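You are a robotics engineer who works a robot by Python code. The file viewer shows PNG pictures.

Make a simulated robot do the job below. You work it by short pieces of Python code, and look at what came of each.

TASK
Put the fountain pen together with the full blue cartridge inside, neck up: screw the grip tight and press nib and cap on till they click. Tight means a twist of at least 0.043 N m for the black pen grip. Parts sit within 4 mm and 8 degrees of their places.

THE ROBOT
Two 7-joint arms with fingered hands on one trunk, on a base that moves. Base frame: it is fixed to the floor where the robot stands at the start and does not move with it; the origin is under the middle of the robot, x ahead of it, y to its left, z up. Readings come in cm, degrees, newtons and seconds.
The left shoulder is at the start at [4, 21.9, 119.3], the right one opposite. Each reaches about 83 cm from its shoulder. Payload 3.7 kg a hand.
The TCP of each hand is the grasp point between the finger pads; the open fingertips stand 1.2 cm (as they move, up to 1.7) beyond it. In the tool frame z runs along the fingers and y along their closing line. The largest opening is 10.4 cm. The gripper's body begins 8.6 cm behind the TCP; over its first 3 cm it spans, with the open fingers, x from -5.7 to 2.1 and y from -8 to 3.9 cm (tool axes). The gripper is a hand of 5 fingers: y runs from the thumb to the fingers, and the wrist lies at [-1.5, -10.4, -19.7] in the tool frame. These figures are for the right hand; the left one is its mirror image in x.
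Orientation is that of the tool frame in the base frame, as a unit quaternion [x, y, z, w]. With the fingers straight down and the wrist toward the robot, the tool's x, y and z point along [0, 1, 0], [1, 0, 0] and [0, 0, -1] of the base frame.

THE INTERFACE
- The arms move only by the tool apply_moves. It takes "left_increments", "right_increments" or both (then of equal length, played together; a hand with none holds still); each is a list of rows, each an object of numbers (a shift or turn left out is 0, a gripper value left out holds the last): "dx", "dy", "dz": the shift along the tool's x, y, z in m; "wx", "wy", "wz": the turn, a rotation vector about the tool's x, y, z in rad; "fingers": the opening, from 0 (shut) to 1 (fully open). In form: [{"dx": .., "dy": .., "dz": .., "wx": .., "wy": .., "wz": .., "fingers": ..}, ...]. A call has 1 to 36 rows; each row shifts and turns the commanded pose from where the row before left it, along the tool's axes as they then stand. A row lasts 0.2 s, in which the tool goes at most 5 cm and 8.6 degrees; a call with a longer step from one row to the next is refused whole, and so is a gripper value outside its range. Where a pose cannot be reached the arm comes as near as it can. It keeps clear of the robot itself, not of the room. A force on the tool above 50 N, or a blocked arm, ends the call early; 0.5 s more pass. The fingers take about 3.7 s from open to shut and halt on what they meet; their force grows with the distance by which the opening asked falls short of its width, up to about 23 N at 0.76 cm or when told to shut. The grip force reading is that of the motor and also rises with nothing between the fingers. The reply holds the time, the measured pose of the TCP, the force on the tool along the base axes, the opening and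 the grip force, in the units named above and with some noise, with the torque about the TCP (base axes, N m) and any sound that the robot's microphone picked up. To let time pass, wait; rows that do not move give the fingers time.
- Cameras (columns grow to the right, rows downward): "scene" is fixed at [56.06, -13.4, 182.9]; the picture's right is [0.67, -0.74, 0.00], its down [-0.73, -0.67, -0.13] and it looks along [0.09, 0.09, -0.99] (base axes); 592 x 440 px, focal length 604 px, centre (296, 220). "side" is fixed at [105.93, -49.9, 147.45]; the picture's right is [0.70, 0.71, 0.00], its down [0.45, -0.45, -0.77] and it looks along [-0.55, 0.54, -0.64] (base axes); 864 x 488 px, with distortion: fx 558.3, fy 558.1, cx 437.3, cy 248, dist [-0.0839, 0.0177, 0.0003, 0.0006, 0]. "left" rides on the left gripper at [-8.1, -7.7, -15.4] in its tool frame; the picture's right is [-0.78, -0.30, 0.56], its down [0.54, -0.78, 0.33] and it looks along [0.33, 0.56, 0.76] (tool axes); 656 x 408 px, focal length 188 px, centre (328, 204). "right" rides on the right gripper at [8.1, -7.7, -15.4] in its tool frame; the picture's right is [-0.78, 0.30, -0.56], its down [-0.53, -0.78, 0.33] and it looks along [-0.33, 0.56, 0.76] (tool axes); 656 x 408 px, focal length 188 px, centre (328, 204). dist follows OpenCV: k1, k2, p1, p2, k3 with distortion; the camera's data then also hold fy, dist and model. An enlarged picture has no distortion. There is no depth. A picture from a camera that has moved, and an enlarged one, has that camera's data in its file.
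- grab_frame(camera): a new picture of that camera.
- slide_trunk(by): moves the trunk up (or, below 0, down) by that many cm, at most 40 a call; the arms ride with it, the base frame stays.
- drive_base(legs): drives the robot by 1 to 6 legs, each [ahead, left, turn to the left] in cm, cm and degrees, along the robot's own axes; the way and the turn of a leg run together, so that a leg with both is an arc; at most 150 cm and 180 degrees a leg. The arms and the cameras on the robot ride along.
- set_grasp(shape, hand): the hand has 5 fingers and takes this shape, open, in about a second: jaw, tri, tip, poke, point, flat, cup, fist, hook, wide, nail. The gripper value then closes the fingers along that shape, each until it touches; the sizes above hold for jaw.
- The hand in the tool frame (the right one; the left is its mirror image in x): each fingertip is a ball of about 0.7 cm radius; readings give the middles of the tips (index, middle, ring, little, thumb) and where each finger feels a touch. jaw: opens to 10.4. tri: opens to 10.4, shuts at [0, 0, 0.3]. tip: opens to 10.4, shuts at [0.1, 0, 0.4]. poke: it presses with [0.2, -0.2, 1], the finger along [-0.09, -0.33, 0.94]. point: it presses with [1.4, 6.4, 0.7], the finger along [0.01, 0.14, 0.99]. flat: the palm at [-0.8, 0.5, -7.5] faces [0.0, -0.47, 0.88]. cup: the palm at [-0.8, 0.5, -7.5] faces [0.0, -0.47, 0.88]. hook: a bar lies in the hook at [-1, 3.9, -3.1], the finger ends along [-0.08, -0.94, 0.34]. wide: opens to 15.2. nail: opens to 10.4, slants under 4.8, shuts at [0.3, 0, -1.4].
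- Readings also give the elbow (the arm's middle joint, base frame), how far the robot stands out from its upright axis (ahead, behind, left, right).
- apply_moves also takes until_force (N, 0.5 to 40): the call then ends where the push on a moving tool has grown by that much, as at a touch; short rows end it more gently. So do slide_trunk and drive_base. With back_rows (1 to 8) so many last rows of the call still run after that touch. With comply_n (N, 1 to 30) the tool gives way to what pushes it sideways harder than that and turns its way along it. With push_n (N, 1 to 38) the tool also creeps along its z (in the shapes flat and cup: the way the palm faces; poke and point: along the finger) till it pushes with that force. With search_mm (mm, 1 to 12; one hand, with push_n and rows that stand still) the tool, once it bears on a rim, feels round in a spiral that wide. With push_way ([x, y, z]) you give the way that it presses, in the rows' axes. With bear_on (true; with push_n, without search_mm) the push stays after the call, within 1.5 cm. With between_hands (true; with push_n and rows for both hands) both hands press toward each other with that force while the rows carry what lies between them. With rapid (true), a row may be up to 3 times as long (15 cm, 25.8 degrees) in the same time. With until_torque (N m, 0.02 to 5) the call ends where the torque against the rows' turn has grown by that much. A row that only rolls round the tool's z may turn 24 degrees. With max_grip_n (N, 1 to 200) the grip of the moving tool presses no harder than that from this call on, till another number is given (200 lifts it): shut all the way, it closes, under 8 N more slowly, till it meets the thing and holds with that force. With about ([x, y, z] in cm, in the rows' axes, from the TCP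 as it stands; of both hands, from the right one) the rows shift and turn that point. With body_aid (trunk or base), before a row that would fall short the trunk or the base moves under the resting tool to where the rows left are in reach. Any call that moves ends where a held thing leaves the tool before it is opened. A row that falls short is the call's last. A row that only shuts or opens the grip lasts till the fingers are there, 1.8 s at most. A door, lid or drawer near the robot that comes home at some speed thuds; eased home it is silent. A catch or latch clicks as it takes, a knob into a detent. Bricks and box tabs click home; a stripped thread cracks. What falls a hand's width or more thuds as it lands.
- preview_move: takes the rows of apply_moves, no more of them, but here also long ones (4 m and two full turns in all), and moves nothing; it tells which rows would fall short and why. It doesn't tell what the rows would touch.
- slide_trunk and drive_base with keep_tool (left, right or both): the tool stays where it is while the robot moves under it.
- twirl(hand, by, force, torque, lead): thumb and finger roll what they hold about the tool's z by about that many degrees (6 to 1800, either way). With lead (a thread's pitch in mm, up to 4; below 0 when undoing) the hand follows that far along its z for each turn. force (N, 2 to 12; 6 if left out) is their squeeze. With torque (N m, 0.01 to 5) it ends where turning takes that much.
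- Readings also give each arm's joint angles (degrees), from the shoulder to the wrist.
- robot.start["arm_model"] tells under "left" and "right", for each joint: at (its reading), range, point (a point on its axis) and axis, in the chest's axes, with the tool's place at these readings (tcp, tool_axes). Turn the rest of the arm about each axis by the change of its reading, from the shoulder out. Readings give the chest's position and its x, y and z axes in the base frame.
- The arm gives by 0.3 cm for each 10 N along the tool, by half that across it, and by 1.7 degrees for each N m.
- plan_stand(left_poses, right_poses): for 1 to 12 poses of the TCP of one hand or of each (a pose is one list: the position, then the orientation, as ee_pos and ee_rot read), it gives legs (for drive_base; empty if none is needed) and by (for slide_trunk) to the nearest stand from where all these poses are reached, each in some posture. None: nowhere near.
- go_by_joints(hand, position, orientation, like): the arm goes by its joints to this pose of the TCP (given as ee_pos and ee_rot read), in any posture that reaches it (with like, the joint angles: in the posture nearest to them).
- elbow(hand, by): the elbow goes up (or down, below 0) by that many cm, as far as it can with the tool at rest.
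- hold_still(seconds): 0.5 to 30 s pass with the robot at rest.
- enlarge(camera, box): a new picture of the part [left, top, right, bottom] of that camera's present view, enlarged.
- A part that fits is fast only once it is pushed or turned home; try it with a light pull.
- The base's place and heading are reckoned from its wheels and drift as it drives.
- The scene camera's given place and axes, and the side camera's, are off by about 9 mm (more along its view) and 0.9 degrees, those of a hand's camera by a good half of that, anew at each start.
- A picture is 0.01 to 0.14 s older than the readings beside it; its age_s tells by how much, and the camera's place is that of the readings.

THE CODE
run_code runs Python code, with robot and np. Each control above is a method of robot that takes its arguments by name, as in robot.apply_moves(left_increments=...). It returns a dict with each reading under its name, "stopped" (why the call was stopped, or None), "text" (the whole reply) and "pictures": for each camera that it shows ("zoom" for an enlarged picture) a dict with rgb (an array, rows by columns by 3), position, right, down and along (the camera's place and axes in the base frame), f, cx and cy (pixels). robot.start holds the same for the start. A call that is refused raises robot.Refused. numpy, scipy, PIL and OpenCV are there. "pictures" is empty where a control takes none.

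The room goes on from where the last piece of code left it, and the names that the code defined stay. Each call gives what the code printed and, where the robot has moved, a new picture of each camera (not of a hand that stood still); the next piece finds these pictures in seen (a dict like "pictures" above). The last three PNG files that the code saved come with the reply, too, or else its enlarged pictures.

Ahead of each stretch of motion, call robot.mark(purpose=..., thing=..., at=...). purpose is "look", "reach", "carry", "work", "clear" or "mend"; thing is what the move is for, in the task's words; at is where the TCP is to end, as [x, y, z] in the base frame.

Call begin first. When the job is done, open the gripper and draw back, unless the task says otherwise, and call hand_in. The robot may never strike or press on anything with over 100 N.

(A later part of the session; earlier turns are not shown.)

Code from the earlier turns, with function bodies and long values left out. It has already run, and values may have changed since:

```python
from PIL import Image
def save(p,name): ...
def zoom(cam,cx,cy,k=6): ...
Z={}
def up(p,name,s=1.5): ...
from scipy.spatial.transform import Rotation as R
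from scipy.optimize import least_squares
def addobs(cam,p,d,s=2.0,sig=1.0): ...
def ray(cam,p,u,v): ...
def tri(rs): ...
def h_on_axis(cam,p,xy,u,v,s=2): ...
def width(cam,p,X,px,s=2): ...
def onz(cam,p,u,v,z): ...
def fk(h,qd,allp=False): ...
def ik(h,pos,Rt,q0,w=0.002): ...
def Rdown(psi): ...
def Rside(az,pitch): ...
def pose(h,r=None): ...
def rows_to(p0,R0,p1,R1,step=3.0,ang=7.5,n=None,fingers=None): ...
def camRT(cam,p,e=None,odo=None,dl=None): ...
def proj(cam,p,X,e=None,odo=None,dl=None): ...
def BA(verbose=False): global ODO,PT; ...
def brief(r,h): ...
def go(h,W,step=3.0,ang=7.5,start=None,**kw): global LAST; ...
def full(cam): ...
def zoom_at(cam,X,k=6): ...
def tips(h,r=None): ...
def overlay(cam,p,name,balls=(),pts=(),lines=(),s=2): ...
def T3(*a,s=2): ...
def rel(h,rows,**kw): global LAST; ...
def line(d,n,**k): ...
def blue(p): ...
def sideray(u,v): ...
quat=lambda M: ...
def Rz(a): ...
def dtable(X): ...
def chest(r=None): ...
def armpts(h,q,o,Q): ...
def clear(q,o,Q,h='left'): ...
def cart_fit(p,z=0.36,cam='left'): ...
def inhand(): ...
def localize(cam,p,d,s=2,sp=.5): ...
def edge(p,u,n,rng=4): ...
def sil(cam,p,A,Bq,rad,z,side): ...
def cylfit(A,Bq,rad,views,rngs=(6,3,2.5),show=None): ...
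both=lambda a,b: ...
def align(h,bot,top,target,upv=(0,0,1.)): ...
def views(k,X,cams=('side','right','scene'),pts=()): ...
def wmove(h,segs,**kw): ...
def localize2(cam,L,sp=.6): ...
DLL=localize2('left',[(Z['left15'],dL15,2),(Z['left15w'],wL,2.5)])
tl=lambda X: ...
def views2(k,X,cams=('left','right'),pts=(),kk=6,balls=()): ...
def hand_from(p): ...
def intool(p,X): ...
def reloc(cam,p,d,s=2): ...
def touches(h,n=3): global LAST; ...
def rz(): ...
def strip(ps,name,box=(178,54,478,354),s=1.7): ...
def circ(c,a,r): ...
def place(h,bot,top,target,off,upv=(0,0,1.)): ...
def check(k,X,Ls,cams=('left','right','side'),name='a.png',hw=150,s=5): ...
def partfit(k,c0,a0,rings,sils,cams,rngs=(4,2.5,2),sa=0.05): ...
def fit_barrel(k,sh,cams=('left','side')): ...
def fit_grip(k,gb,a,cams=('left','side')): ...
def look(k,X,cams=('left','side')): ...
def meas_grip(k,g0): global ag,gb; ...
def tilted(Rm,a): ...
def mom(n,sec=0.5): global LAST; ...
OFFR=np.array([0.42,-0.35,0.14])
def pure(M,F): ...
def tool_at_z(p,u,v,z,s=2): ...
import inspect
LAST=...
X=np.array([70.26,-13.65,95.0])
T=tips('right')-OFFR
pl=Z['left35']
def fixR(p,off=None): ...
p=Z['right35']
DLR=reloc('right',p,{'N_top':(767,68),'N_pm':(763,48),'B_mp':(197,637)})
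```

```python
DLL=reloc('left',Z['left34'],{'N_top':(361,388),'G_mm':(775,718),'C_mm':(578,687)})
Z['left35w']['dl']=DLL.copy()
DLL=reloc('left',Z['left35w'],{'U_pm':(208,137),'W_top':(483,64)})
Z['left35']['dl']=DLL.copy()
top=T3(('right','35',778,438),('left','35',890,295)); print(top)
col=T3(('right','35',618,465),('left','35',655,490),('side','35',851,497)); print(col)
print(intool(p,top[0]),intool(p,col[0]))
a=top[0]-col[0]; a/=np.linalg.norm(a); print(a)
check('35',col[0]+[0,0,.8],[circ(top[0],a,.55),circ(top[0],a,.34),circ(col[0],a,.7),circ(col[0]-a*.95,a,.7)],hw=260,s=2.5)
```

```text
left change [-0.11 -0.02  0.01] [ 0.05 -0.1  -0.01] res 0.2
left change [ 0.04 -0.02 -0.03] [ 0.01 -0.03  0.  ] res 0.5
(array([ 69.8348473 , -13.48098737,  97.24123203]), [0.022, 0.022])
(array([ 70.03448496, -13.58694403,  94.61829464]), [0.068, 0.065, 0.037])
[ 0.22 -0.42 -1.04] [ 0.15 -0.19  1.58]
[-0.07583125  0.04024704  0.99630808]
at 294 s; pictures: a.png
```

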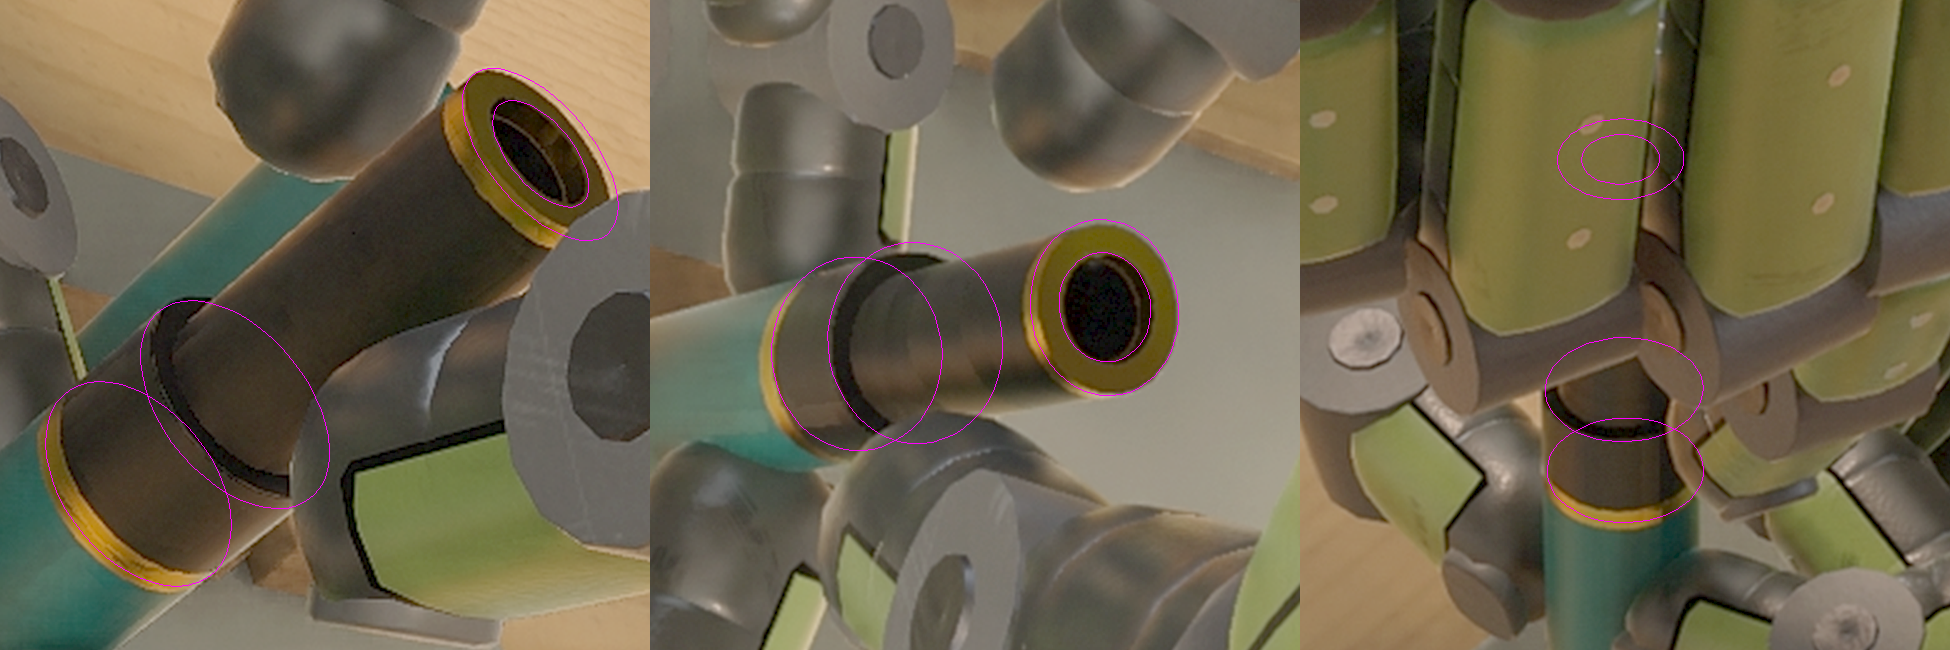

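```python
robot.mark(purpose="reach",thing="black pen grip",at=[70.5,-14.05,94.8])
r=rel('right',line(np.array([0.05,-0.11,1.53]),4))
X=np.array([70.1,-13.6,94.3])
def views3(k,X,cams=('left','right'),pts=(),kk=6,balls=(),off=None):
    for c,n in zip(cams,'abc'):
        Z[c+k]=zoom_at(c,X+(OFFR if c in('left','right') else 0),kk)
        if c=='right': fixR(Z[c+k],off)
        if c=='left': Z[c+k]['dl']=DLL.copy()
        overlay(c,Z[c+k],n+'.png',balls,list(PT.values())+list(pts))
for n in ('Lmid','Lidx','Lpip','G_top','U_top'): PT.pop(n,None)
T=tips('right')-OFFR
views3('36',X,cams=('right','left','side'),balls=[(T[0],0.7),(T[4],0.7)])
```

```text
stopped: None | t 295.6
  right ee_pos [70.59, -13.96, 94.79]
  right ee_rot [0.753, 0.658, -0.002, -0.001]
  right force [0.6, 0.5, 0.5]
  right moment [0.0, -0.01, -0.04]
  right opening 1.68
  right finger_force 0.1
  right joint angles [92.1, 32.8, -106.5, 114.3, -132.6, 78.5, -80.8]
  index,thumb [-0.08, 1.66, 0.44] [-0.04, -1.73, 0.28]
  * left_touch: [[-0.42, 0.36, -1.38], -, -, -, [-0.36, -0.81, -1.53]]
  * right joints allow a turn about the tool's z of: [280.0, -60.0]
at 296 s; pictures: scene, right, side, a.png, b.png, c.png
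```

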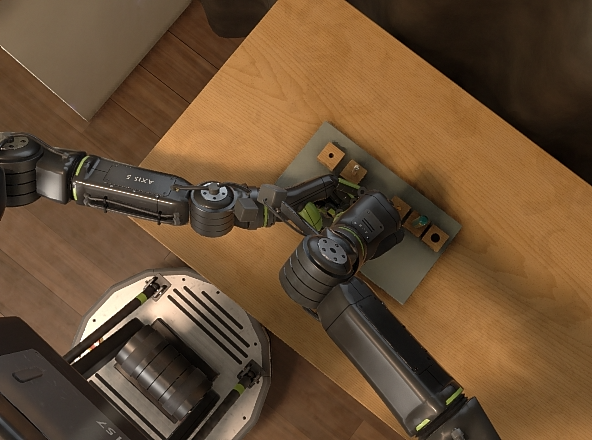

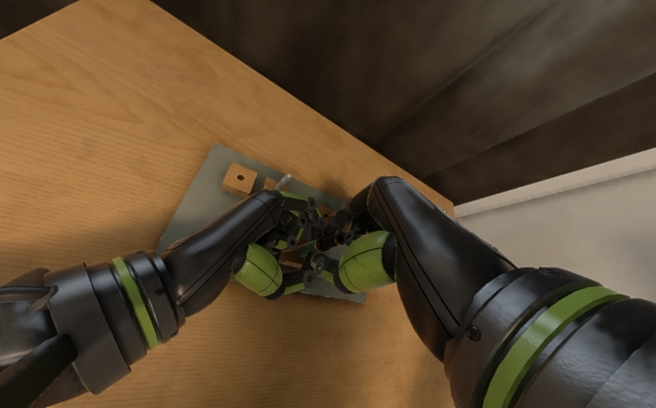

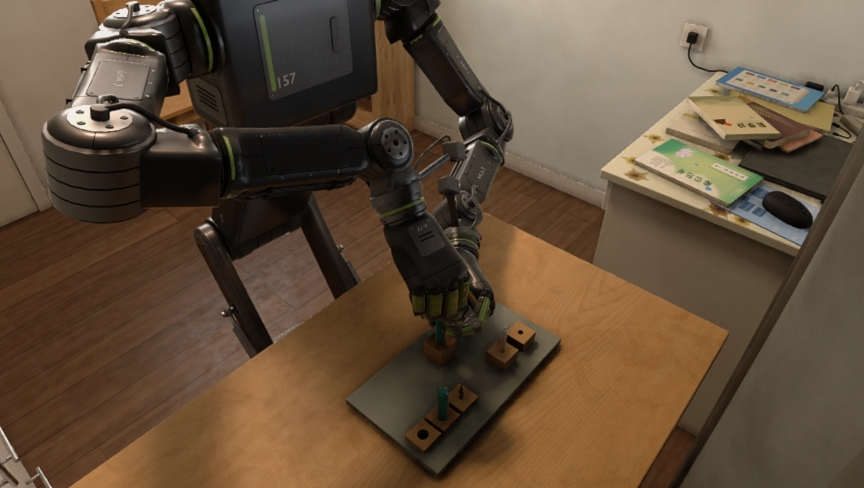

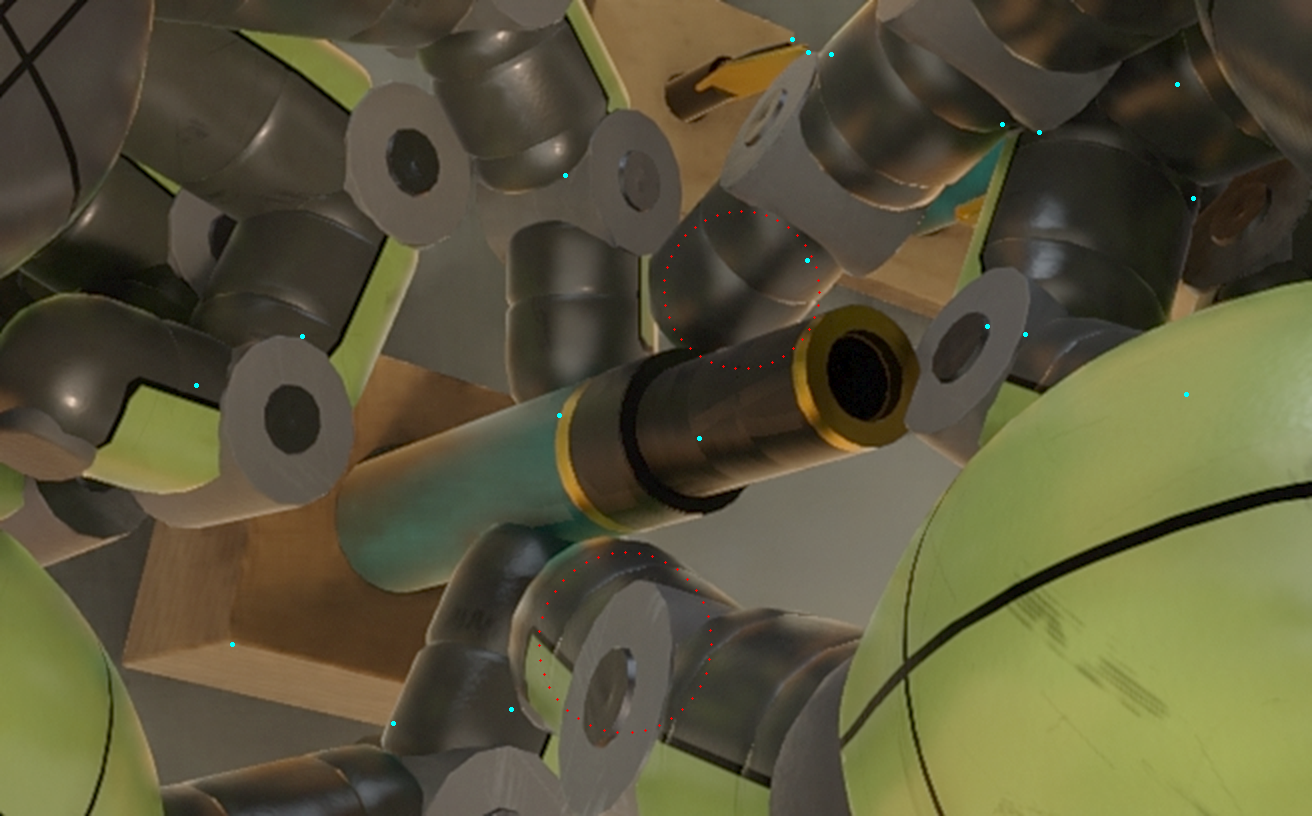

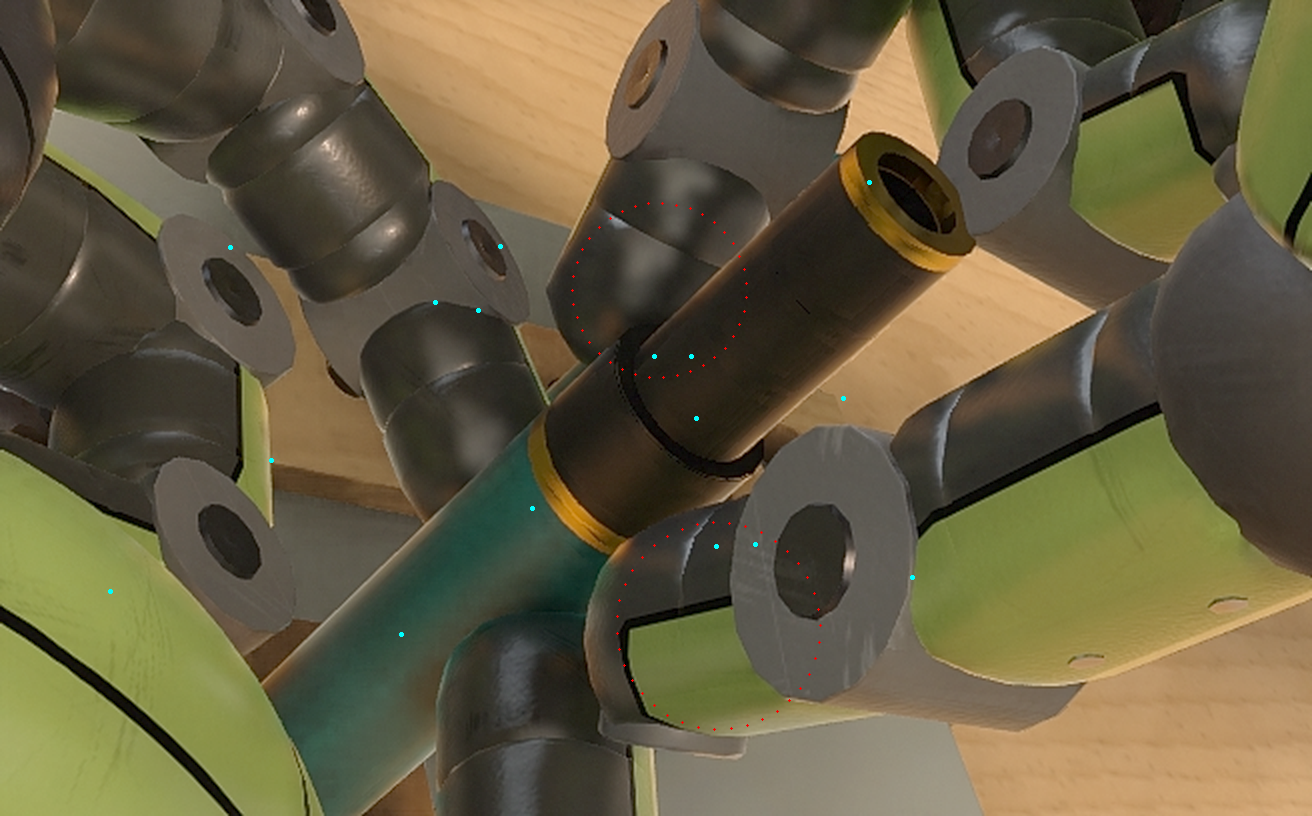

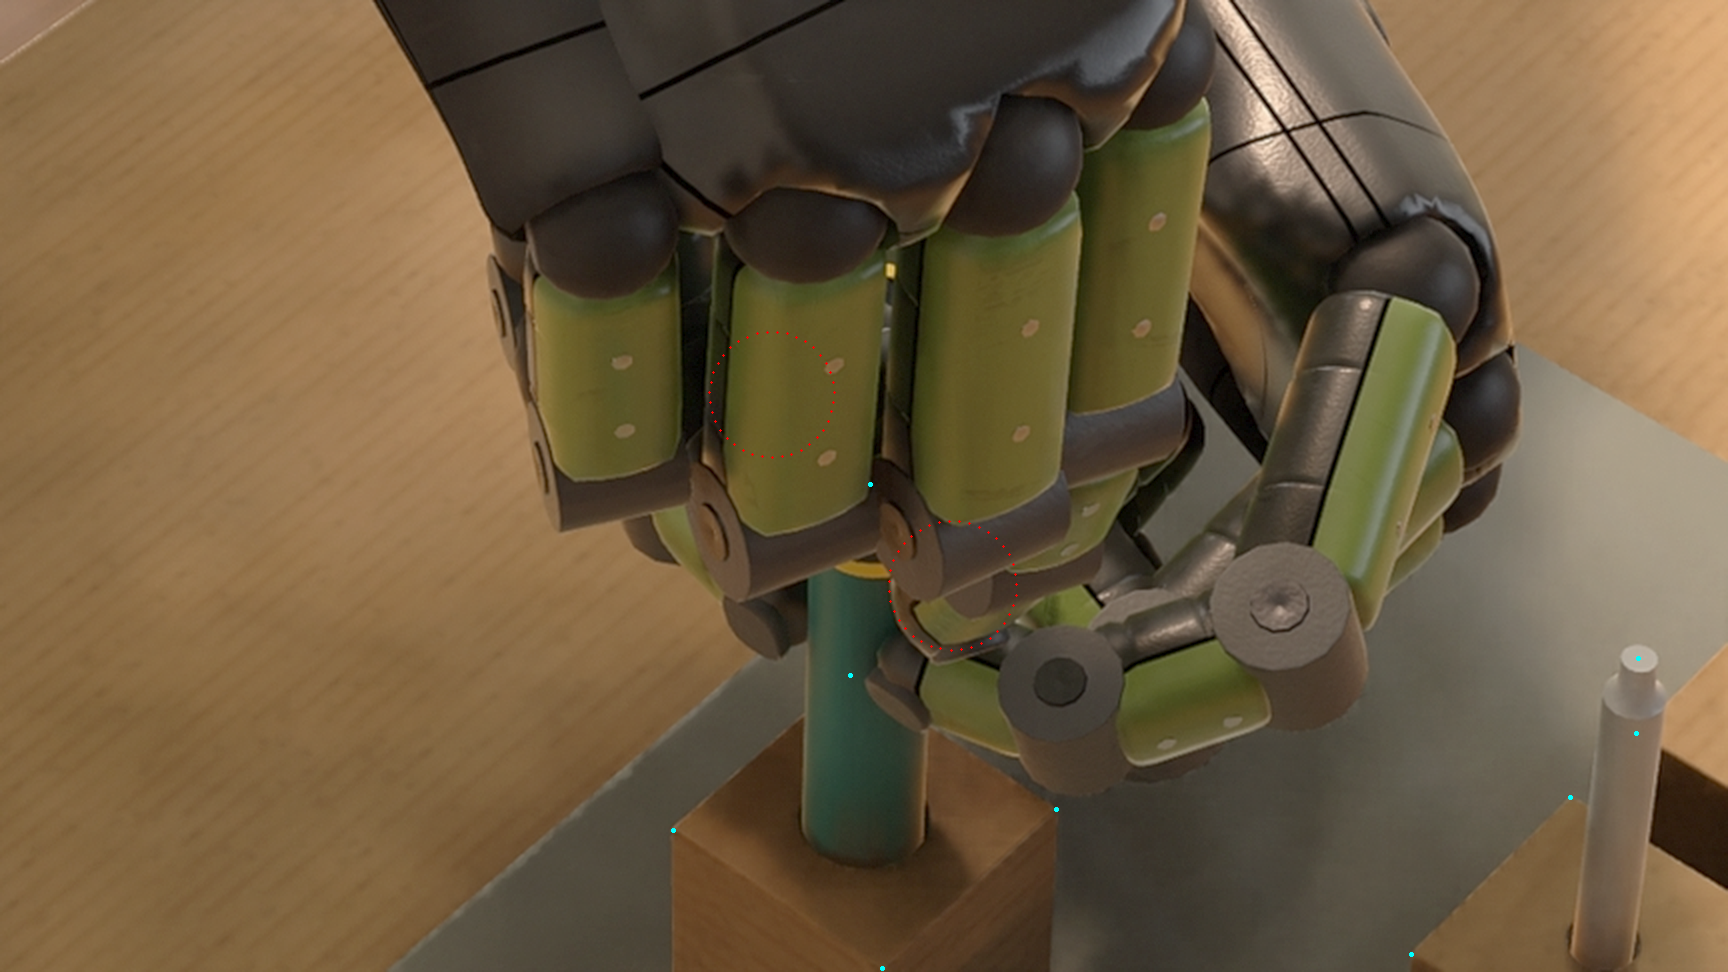

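```python
p=Z['right36']
reloc('right',p,{'N_top':(805,48),'B_mp':(228,641)})
top=T3(('right','36',862,376),('left','36',915,194)); col=T3(('right','36',692,430),('left','36',690,402)); print(top,col)
print(intool(p,top[0]),intool(p,col[0]))
a=top[0]-col[0]; a/=np.linalg.norm(a); print(a)
print(LAST['left_fingertips'],LAST['left_ee_pos'],LAST['left_finger_force'])
check('36',col[0]+[0,0,.8],[circ(top[0],a,.55),circ(top[0],a,.34),circ(col[0],a,.68),circ(col[0]-a*.95,a,.68)],hw=260,s=2.5)
```

```text
right change [0.03 0.02 0.02] [-0.05  0.04  0.04] res 0.2
(array([ 70.20035462, -13.40141748,  97.12612022]), [0.031, 0.031]) (array([ 70.24496338, -13.50930001,  94.59280185]), [0.031, 0.031])
[ 0.26  0.   -2.48] [0.16 0.07 0.05]
[-0.01759016  0.04254032  0.99893989]
[[-0.52, 0.79, -1.38], [0.87, -0.19, -5.81], [2.43, -0.36, -6.62], [3.69, -0.6, -7.01], [-0.39, -1.32, -1.5]] [71.1, -15.37, 91.79] 16.2
at 296 s; pictures: a.png
```

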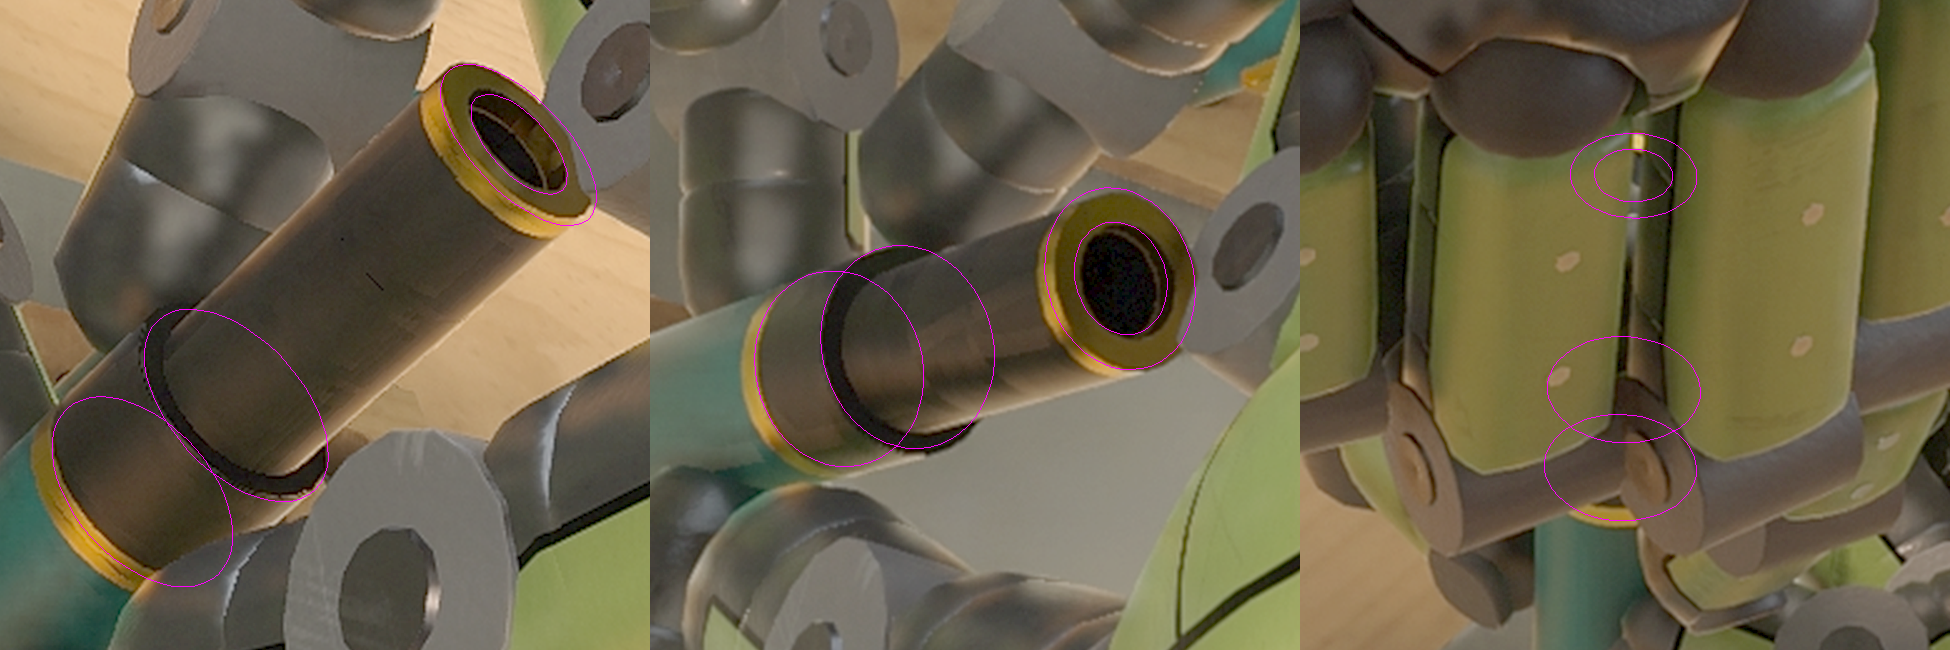

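```python
r=rel('right',[dict(dx=0.0005,fingers=0.0),dict(),dict(),dict()],max_grip_n=13)
touches('right',2)
print(LAST['right_finger_force'],LAST['left_touch'],LAST['left_fingertips'][0],LAST['left_fingertips'][4])
```

```text
stopped: None | t 297.3
  right ee_pos [70.61, -14.08, 94.71]
  right ee_rot [0.753, 0.658, -0.002, -0.001]
  right force [1.7, 0.0, 0.8]
  right moment [-0.04, -0.03, 0.01]
  right opening 0.82
  right finger_force 12.7
  right joint angles [92.0, 32.6, -106.5, 114.2, -132.7, 78.5, -80.7]
  index,thumb [0.11, 0.99, 0.35] [-0.14, -1.16, 0.31]
  * left_mean force: [0.02, 0.44, 0.57]
  * left_touch: [[-0.3, 0.42, -1.38], -, -, -, [-0.43, -0.8, -1.51]]
  * right_mean force: [0.72, -0.18, -0.13]
  * right_touch: [[-0.01, 0.59, 0.4], -, -, -, [-0.09, -0.67, 0.29]]
  * right joints allow a turn about the tool's z of: [280.0, -60.0]
touch mean [[0.02, 0.62, 0.37], [0.02, -0.72, 0.3]] tips [0.11, 0.99, 0.35] [-0.14, -1.16, 0.31] F [1.29, -0.28, 0.2]
12.9 [[-0.31, 0.53, -1.43], None, None, None, [-0.43, -0.79, -1.58]] [-0.36, 0.87, -1.36] [-0.39, -1.32, -1.5]
at 298 s; pictures: scene, right, side
```

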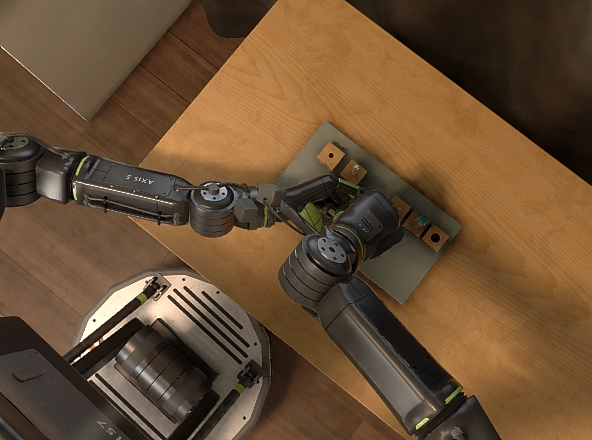

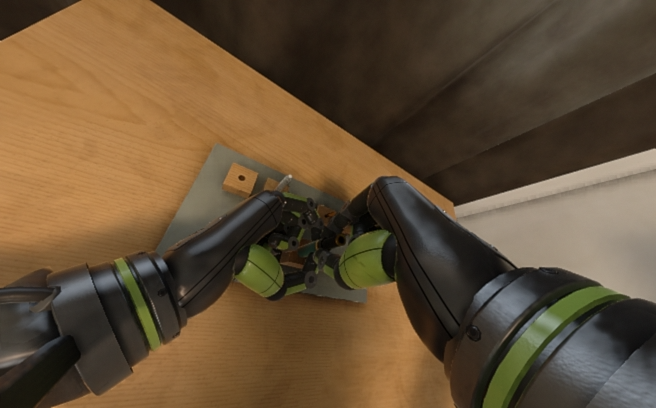

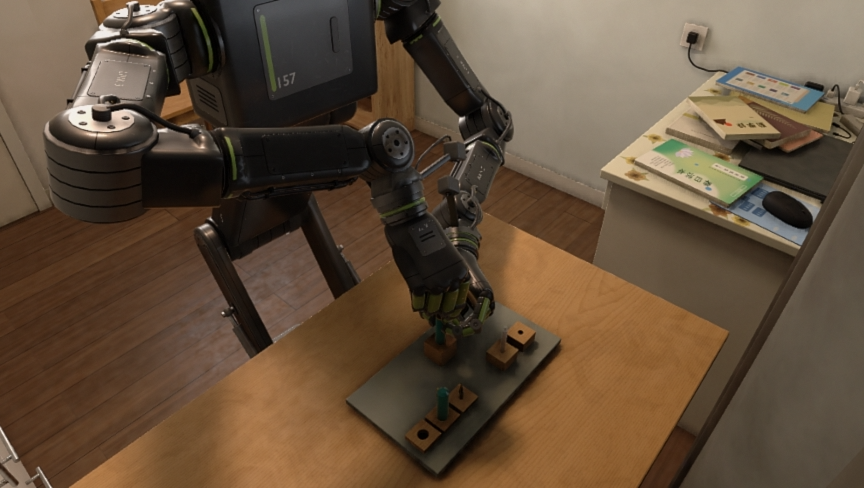

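```python
robot.mark(purpose="work",thing="black pen grip",at=[70.6,-14.08,94.75])
r=rel('right',[dict(wz=np.radians(2.0))]*11, until_torque=0.06, about=[0.02,-0.06,0.35])
print(r['left_moment'],r['left_force'],r['left_finger_force'])
M1,F1=mom(6); pure(M1,F1)
print(LAST['right_touch'],LAST['left_touch'],LAST['right_finger_force'],LAST['left_finger_force'])
```

```text
stopped: None | t 302.2
  right ee_pos [70.71, -14.04, 94.85]
  right ee_rot [0.864, 0.503, -0.005, 0.0]
  right force [-0.1, -1.4, 0.0]
  right moment [-0.01, 0.0, 0.06]
  right opening 0.94
  right finger_force 5.8
  right joint angles [90.3, 25.4, -103.8, 108.6, -127.3, 93.5, -63.4]
  index,thumb [0.14, 1.05, 0.45] [0.04, -1.35, 0.24]
  * left_touch: [[-0.25, 0.43, -1.37], -, -, -, [-0.35, -0.86, -1.53]]
  * right_touch: [[0.14, 0.69, 0.34], -, -, -, [0.2, -0.85, 0.28]]
  * right joints allow a turn about the tool's z of: [260.0, -80.0]
[-0.01, -0.04, -0.05] [1.3, 1.4, 2.3] 16.2
M right,left [-0.003 -0.018  0.043  0.02  -0.    -0.052] sd [0.024 0.011 0.023 0.03  0.02  0.009] F [-0.1  -0.99  0.04  0.66  0.85  1.57]
torque about pen axis (right,left) [0.043, -0.04]
[[0.07, 0.7, 0.42], None, None, None, [0.09, -0.82, 0.26]] [[-0.3, 0.47, -1.39], None, None, None, [-0.25, -0.76, -1.5]] 5.9 16.2
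at 305 s; pictures: scene, right, side
```

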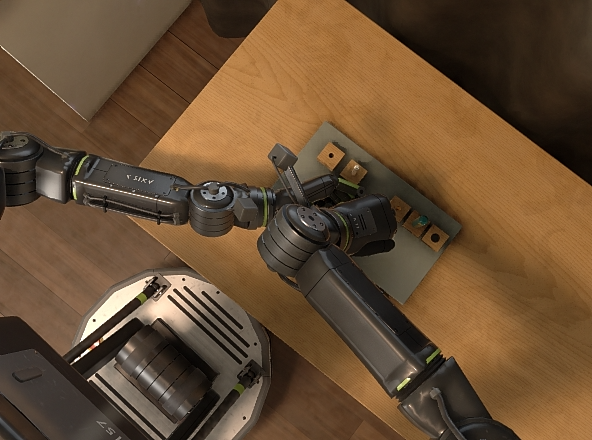

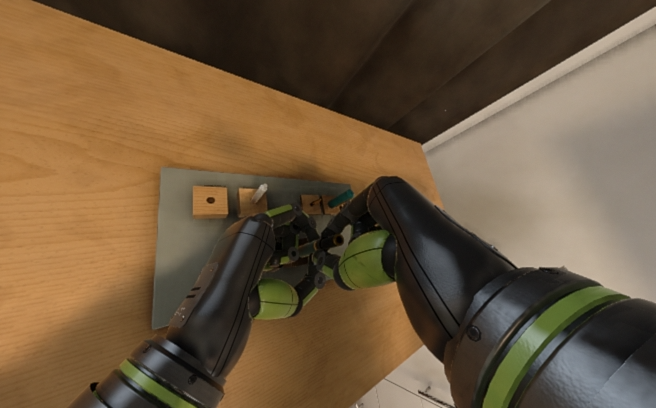

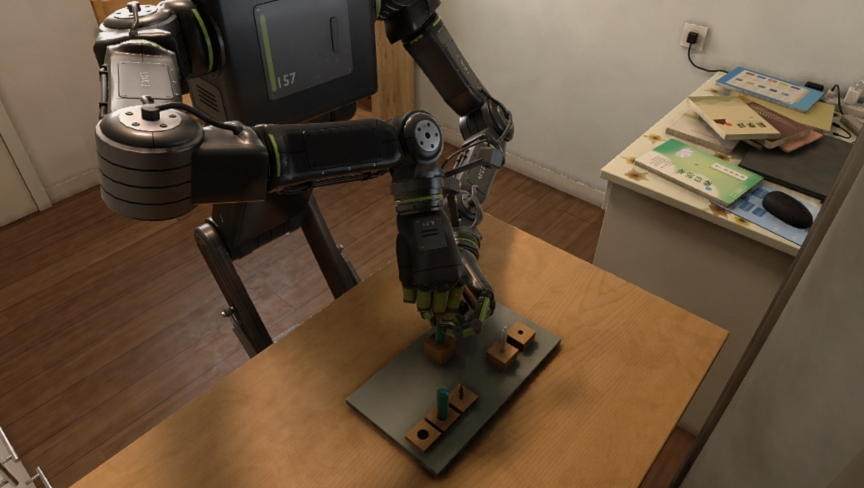

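```python
X=np.array([70.1,-13.6,94.3])
ims=[zoom_at('left',X+OFFR,6) for i in range(4)]
Z['left37']=ims[0]; Z['left37']['dl']=DLL.copy()
def enh(a,box=(200,40,520,340),s=3):
    a=a[box[1]:box[3],box[0]:box[2]].astype(float)/255; a=np.clip(a*2.6,0,1)**0.7
    return Image.fromarray((a*255).astype(np.uint8)).resize(((box[2]-box[0])*s,(box[3]-box[1])*s),Image.LANCZOS)
A=enh(Z['left36']['rgb']);Bq=enh(ims[0]['rgb'])
o=Image.new('RGB',(A.width*2,A.height));o.paste(A,(0,0));o.paste(Bq,(A.width,0));o.save('a.png')
A=enh(Z['left34']['rgb'],(120,100,440,400));Bq=enh(Z['left35']['rgb'],(190,90,510,390))
o=Image.new('RGB',(A.width*2,A.height));o.paste(A,(0,0));o.paste(Bq,(A.width,0));o.save('b.png')
```

```text
at 305 s; pictures: a.png, b.png
```

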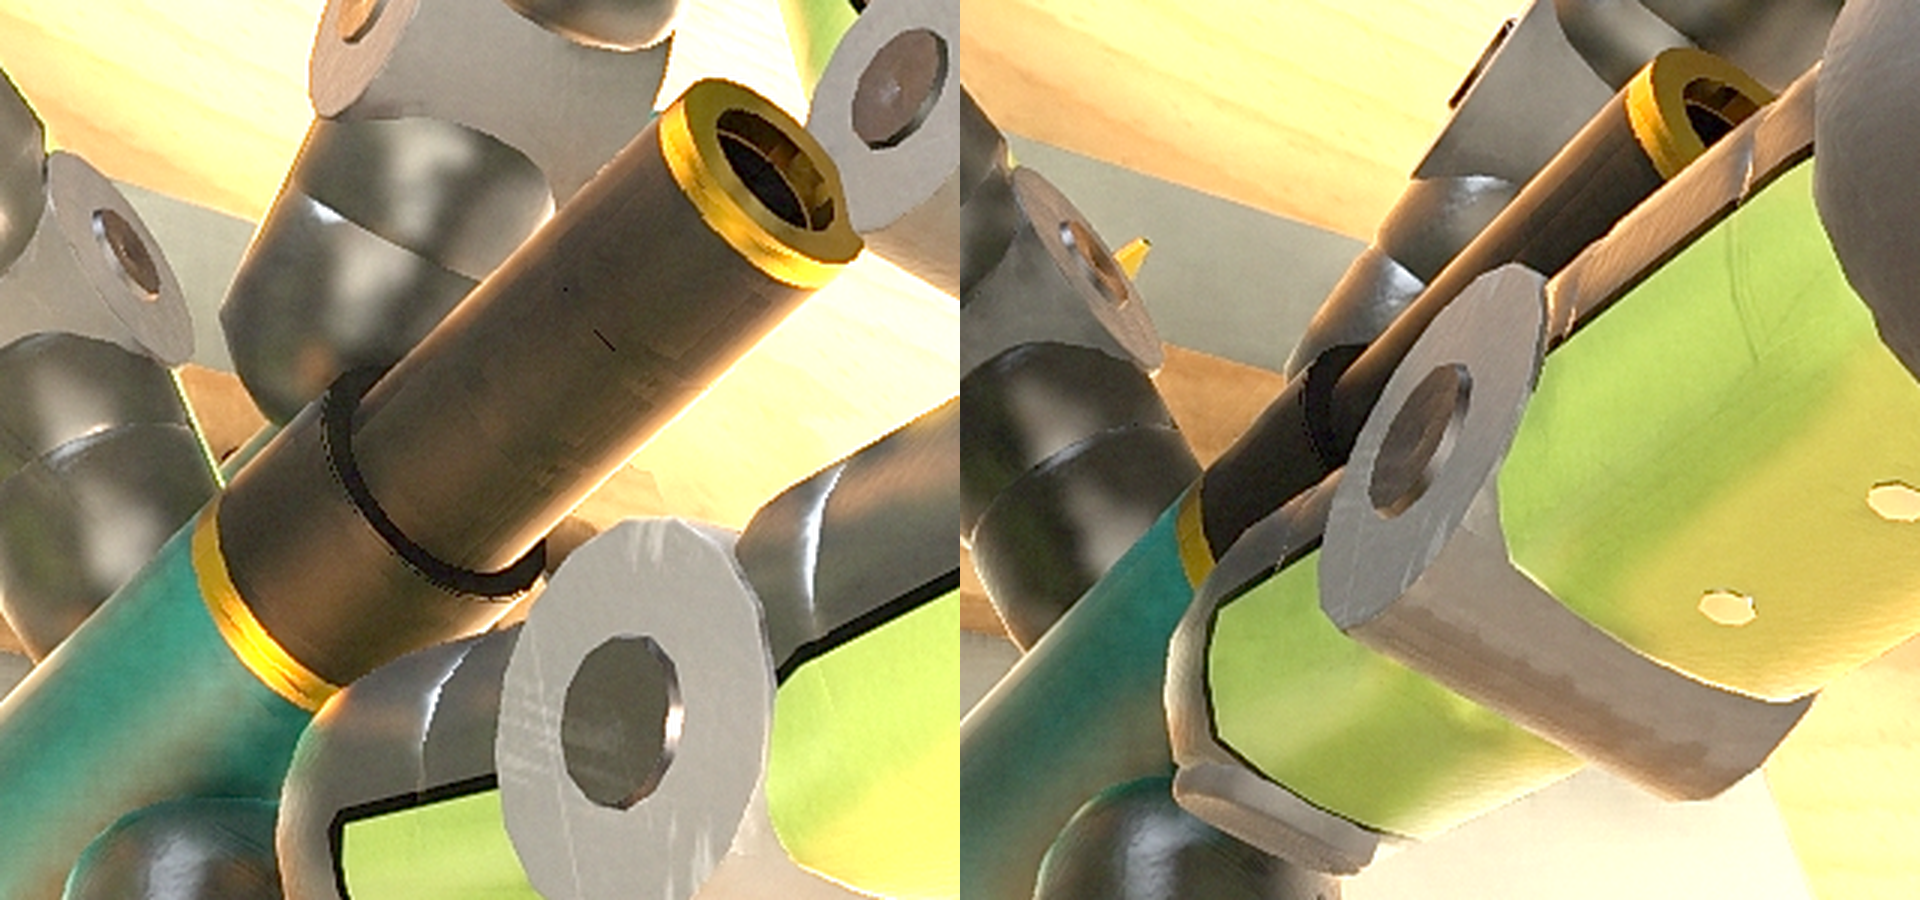

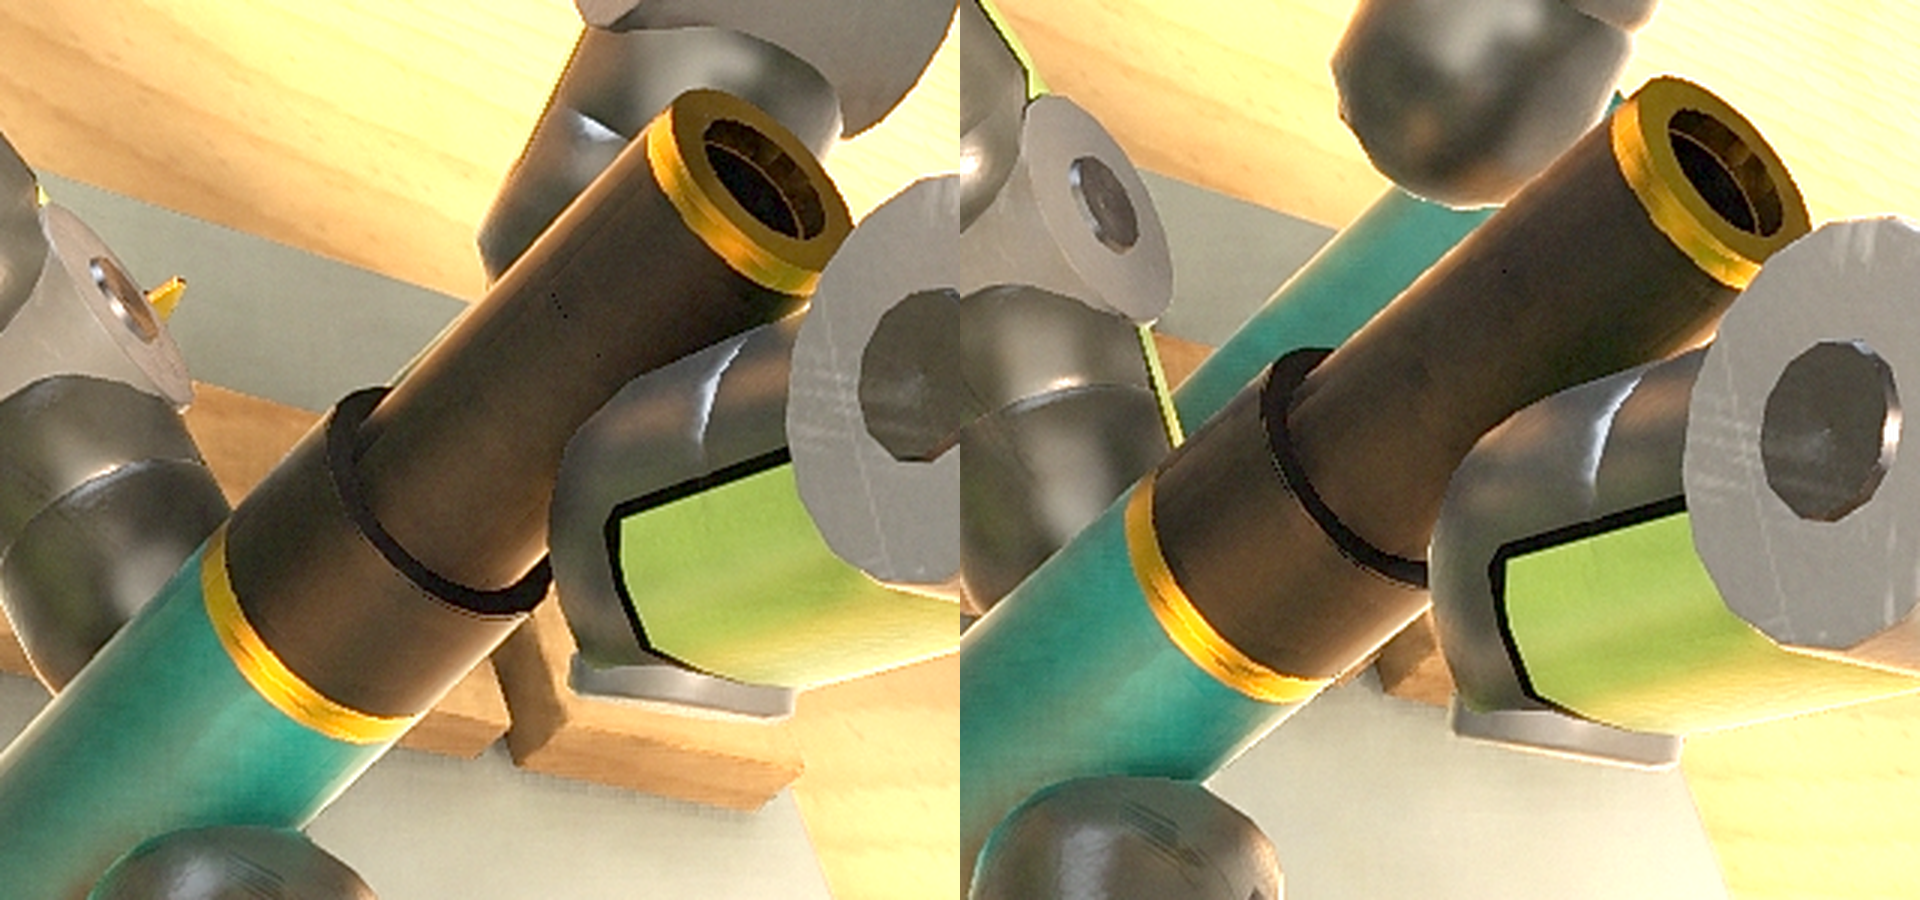

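```python
r=rel('right',[dict(fingers=0.0),dict()], max_grip_n=12)
if r['right_finger_force']>9:
    r=rel('right',[dict(wz=np.radians(1.5))]*4, until_torque=0.022, about=[0.08,-0.06,0.35])
    print(r['left_moment'],r['left_force'],r['left_finger_force'])
    M1,F1=mom(5); pure(M1,F1)
    print(LAST['right_touch'],LAST['left_touch'],LAST['right_finger_force'],LAST['left_finger_force'])
```

```text
stopped: None | t 305.8
  right ee_pos [70.68, -14.05, 94.8]
  right ee_rot [0.864, 0.504, -0.005, 0.0]
  right force [-0.8, -0.4, 1.6]
  right moment [0.02, -0.04, 0.02]
  right opening 0.79
  right finger_force 4.9
  right joint angles [90.3, 25.4, -103.8, 108.7, -127.4, 93.4, -63.4]
  index,thumb [0.14, 1.05, 0.45] [0.04, -1.35, 0.24]
  * left_mean force: [0.5, 0.98, 1.58]
  * left_touch: [[-0.35, 0.59, -1.4], -, -, -, [-0.3, -0.79, -1.49]]
  * right_mean force: [-0.18, -0.98, 0.23]
  * right_touch: [[0.22, 0.66, 0.46], -, -, -, [0.23, -0.78, 0.27]]
  * right joints allow a turn about the tool's z of: [260.0, -80.0]
at 306 s; pictures: scene, side
```

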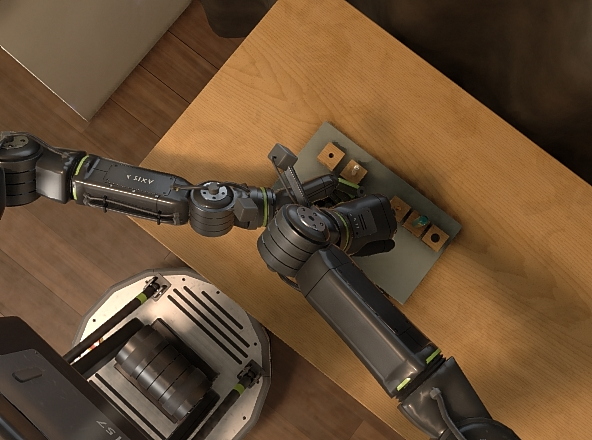

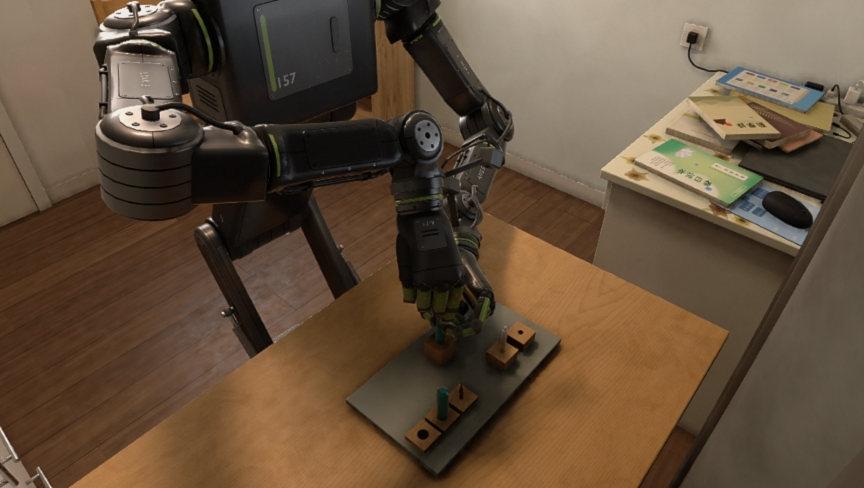

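```python
r=rel('right',[dict(fingers=0.0),dict()], max_grip_n=21)
if r['right_finger_force']>8:
    r=rel('right',[dict(wz=np.radians(1.5))]*5, until_torque=0.025, about=[0.1,-0.06,0.35])
    print(r['left_moment'],r['left_force'],r['left_finger_force'])
    M1,F1=mom(5); pure(M1,F1)
    print(LAST['right_touch'],LAST['left_touch'],LAST['right_finger_force'],LAST['left_finger_force'])
```

```text
stopped: None | t 306.7
  right ee_pos [70.63, -14.1, 94.85]
  right ee_rot [0.865, 0.503, -0.004, 0.0]
  right force [-1.0, -3.3, 0.2]
  right moment [-0.02, -0.03, 0.0]
  right opening 0.76
  right finger_force 19.5
  right joint angles [90.3, 25.4, -103.9, 108.7, -127.4, 93.6, -63.3]
  index,thumb [0.14, 0.89, 0.38] [0.06, -1.23, 0.26]
  * left_mean force: [1.85, 1.28, 0.58]
  * left_touch: [[-0.43, 0.49, -1.38], -, -, -, [-0.35, -0.85, -1.51]]
  * right_mean force: [-1.11, -1.86, 0.0]
  * right_touch: [[0.23, 0.65, 0.34], -, -, -, [0.18, -0.68, 0.31]]
  * right joints allow a turn about the tool's z of: [260.0, -80.0]
stopped: None | t 308.0
  right ee_pos [70.52, -14.07, 94.79]
  right ee_rot [0.897, 0.442, -0.003, 0.001]
  right force [-0.3, -4.4, -0.2]
  right moment [-0.01, -0.03, 0.01]
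  right opening 0.66
  right finger_force 21.3
  right joint angles [89.5, 23.3, -102.9, 106.6, -125.3, 98.3, -57.0]
  index,thumb [0.14, 0.89, 0.38] [-0.15, -0.97, 0.17]
  * left_touch: [[-0.33, 0.51, -1.58], -, -, -, [-0.32, -0.76, -1.45]]
  * right_touch: [[0.14, 0.5, 0.41], -, -, -, [0.06, -0.65, 0.2]]
  * right joints allow a turn about the tool's z of: [260.0, -90.0]
[-0.07, 0.03, -0.07] [0.6, 2.3, 0.6] 15.9
M right,left [-0.016 -0.018  0.06  -0.028  0.03  -0.07 ] sd [0.01  0.013 0.019 0.012 0.009 0.021] F [-0.5  -4.96 -0.53  1.75  2.25  0.6 ]
torque about pen axis (right,left) [0.066, -0.039]
[[0.29, 0.5, 0.4], None, None, None, [0.23, -0.54, 0.19]] [[-0.32, 0.55, -1.5], None, None, None, [-0.33, -0.83, -1.57]] 20.5 16.3
at 311 s; pictures: scene, right, side
```

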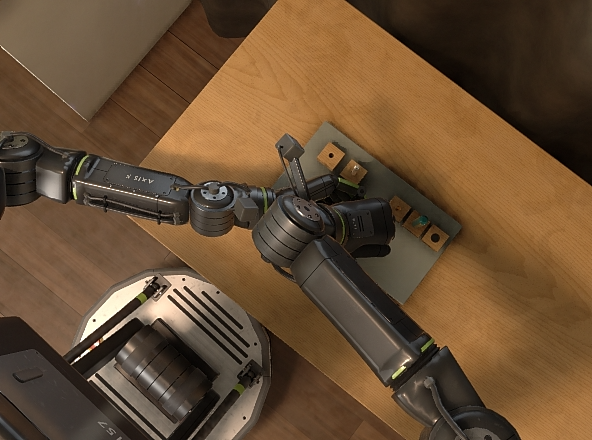

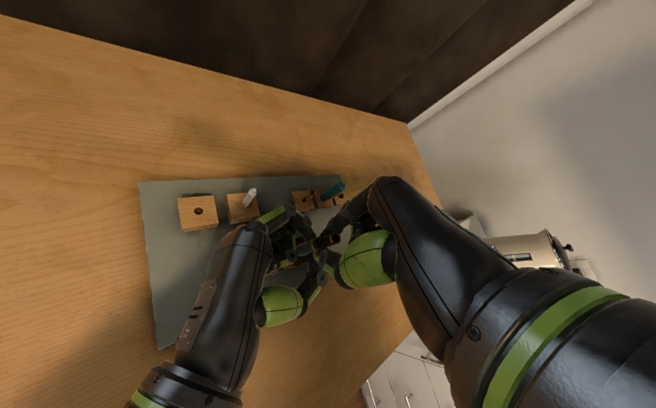

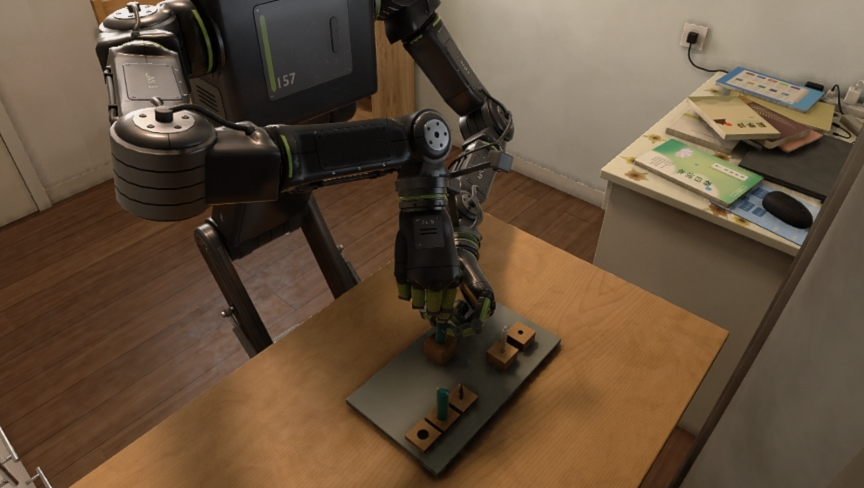

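```python
robot.mark(purpose="clear",thing="black pen grip",at=[70.6,-14.05,94.8])
r=rel('right',[dict(fingers=0.19)],max_grip_n=4)
Xn=np.array([77.55,-17.04,87.8])
views3('38',Xn,cams=('right','left','side'))
def crops(k,X,cams,hw=60,s=10,name='a.png',Ls=(),pts=(),balls=(),g=.75):
    S=int(hw*s); out=Image.new('RGB',(S*len(cams),S)); info=[]
    for i,c in enumerate(cams):
        im=overlay(c,Z[c+k],None,lines=Ls,pts=pts,balls=balls,s=s); u=proj(c,Z[c+k],X)*s; x0,y0=int(u[0]-S/2),int(u[1]-S/2)
        out.paste(im.crop((x0,y0,x0+S,y0+S)),(S*i,0)); info.append((c,k,x0-S*i,y0,s))
    out=Image.fromarray((255*(np.asarray(out)/255.)**g).astype(np.uint8)); out.save(name); return {i[0]:i for i in info}
def TC(info,**d):
    return tri([ray(c,Z[c+info[c][1]],(u+info[c][2])/info[c][4],(v+info[c][3])/info[c][4]) for c,(u,v) in d.items()])
Z['scene38']=zoom_at('scene',Xn,6)
I38=crops('38',Xn,('right','side','scene'),hw=160,s=4,name='d.png')
import os
for f in 'abc': os.remove(f+'.png')
```

```text
stopped: None | t 312.2
  right ee_pos [70.48, -14.06, 94.79]
  right ee_rot [0.897, 0.442, -0.003, 0.001]
  right force [-0.8, 0.5, -0.1]
  right moment [0.02, 0.03, -0.01]
  right opening 2.13
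  right finger_force 0.1
  right joint angles [89.5, 23.3, -102.9, 106.6, -125.2, 98.2, -57.1]
  index,thumb [-0.05, 1.73, 0.43] [-0.01, -1.78, 0.28]
  * left_mean force: [1.03, 0.92, -0.15]
  * left_touch: [[-0.54, 0.43, -1.43], -, -, -, [-0.42, -0.84, -1.46]]
  * right_mean force: [-0.84, -1.24, 0.21]
  * right joints allow a turn about the tool's z of: [260.0, -90.0]
at 312 s; pictures: scene, right, side, d.png
```

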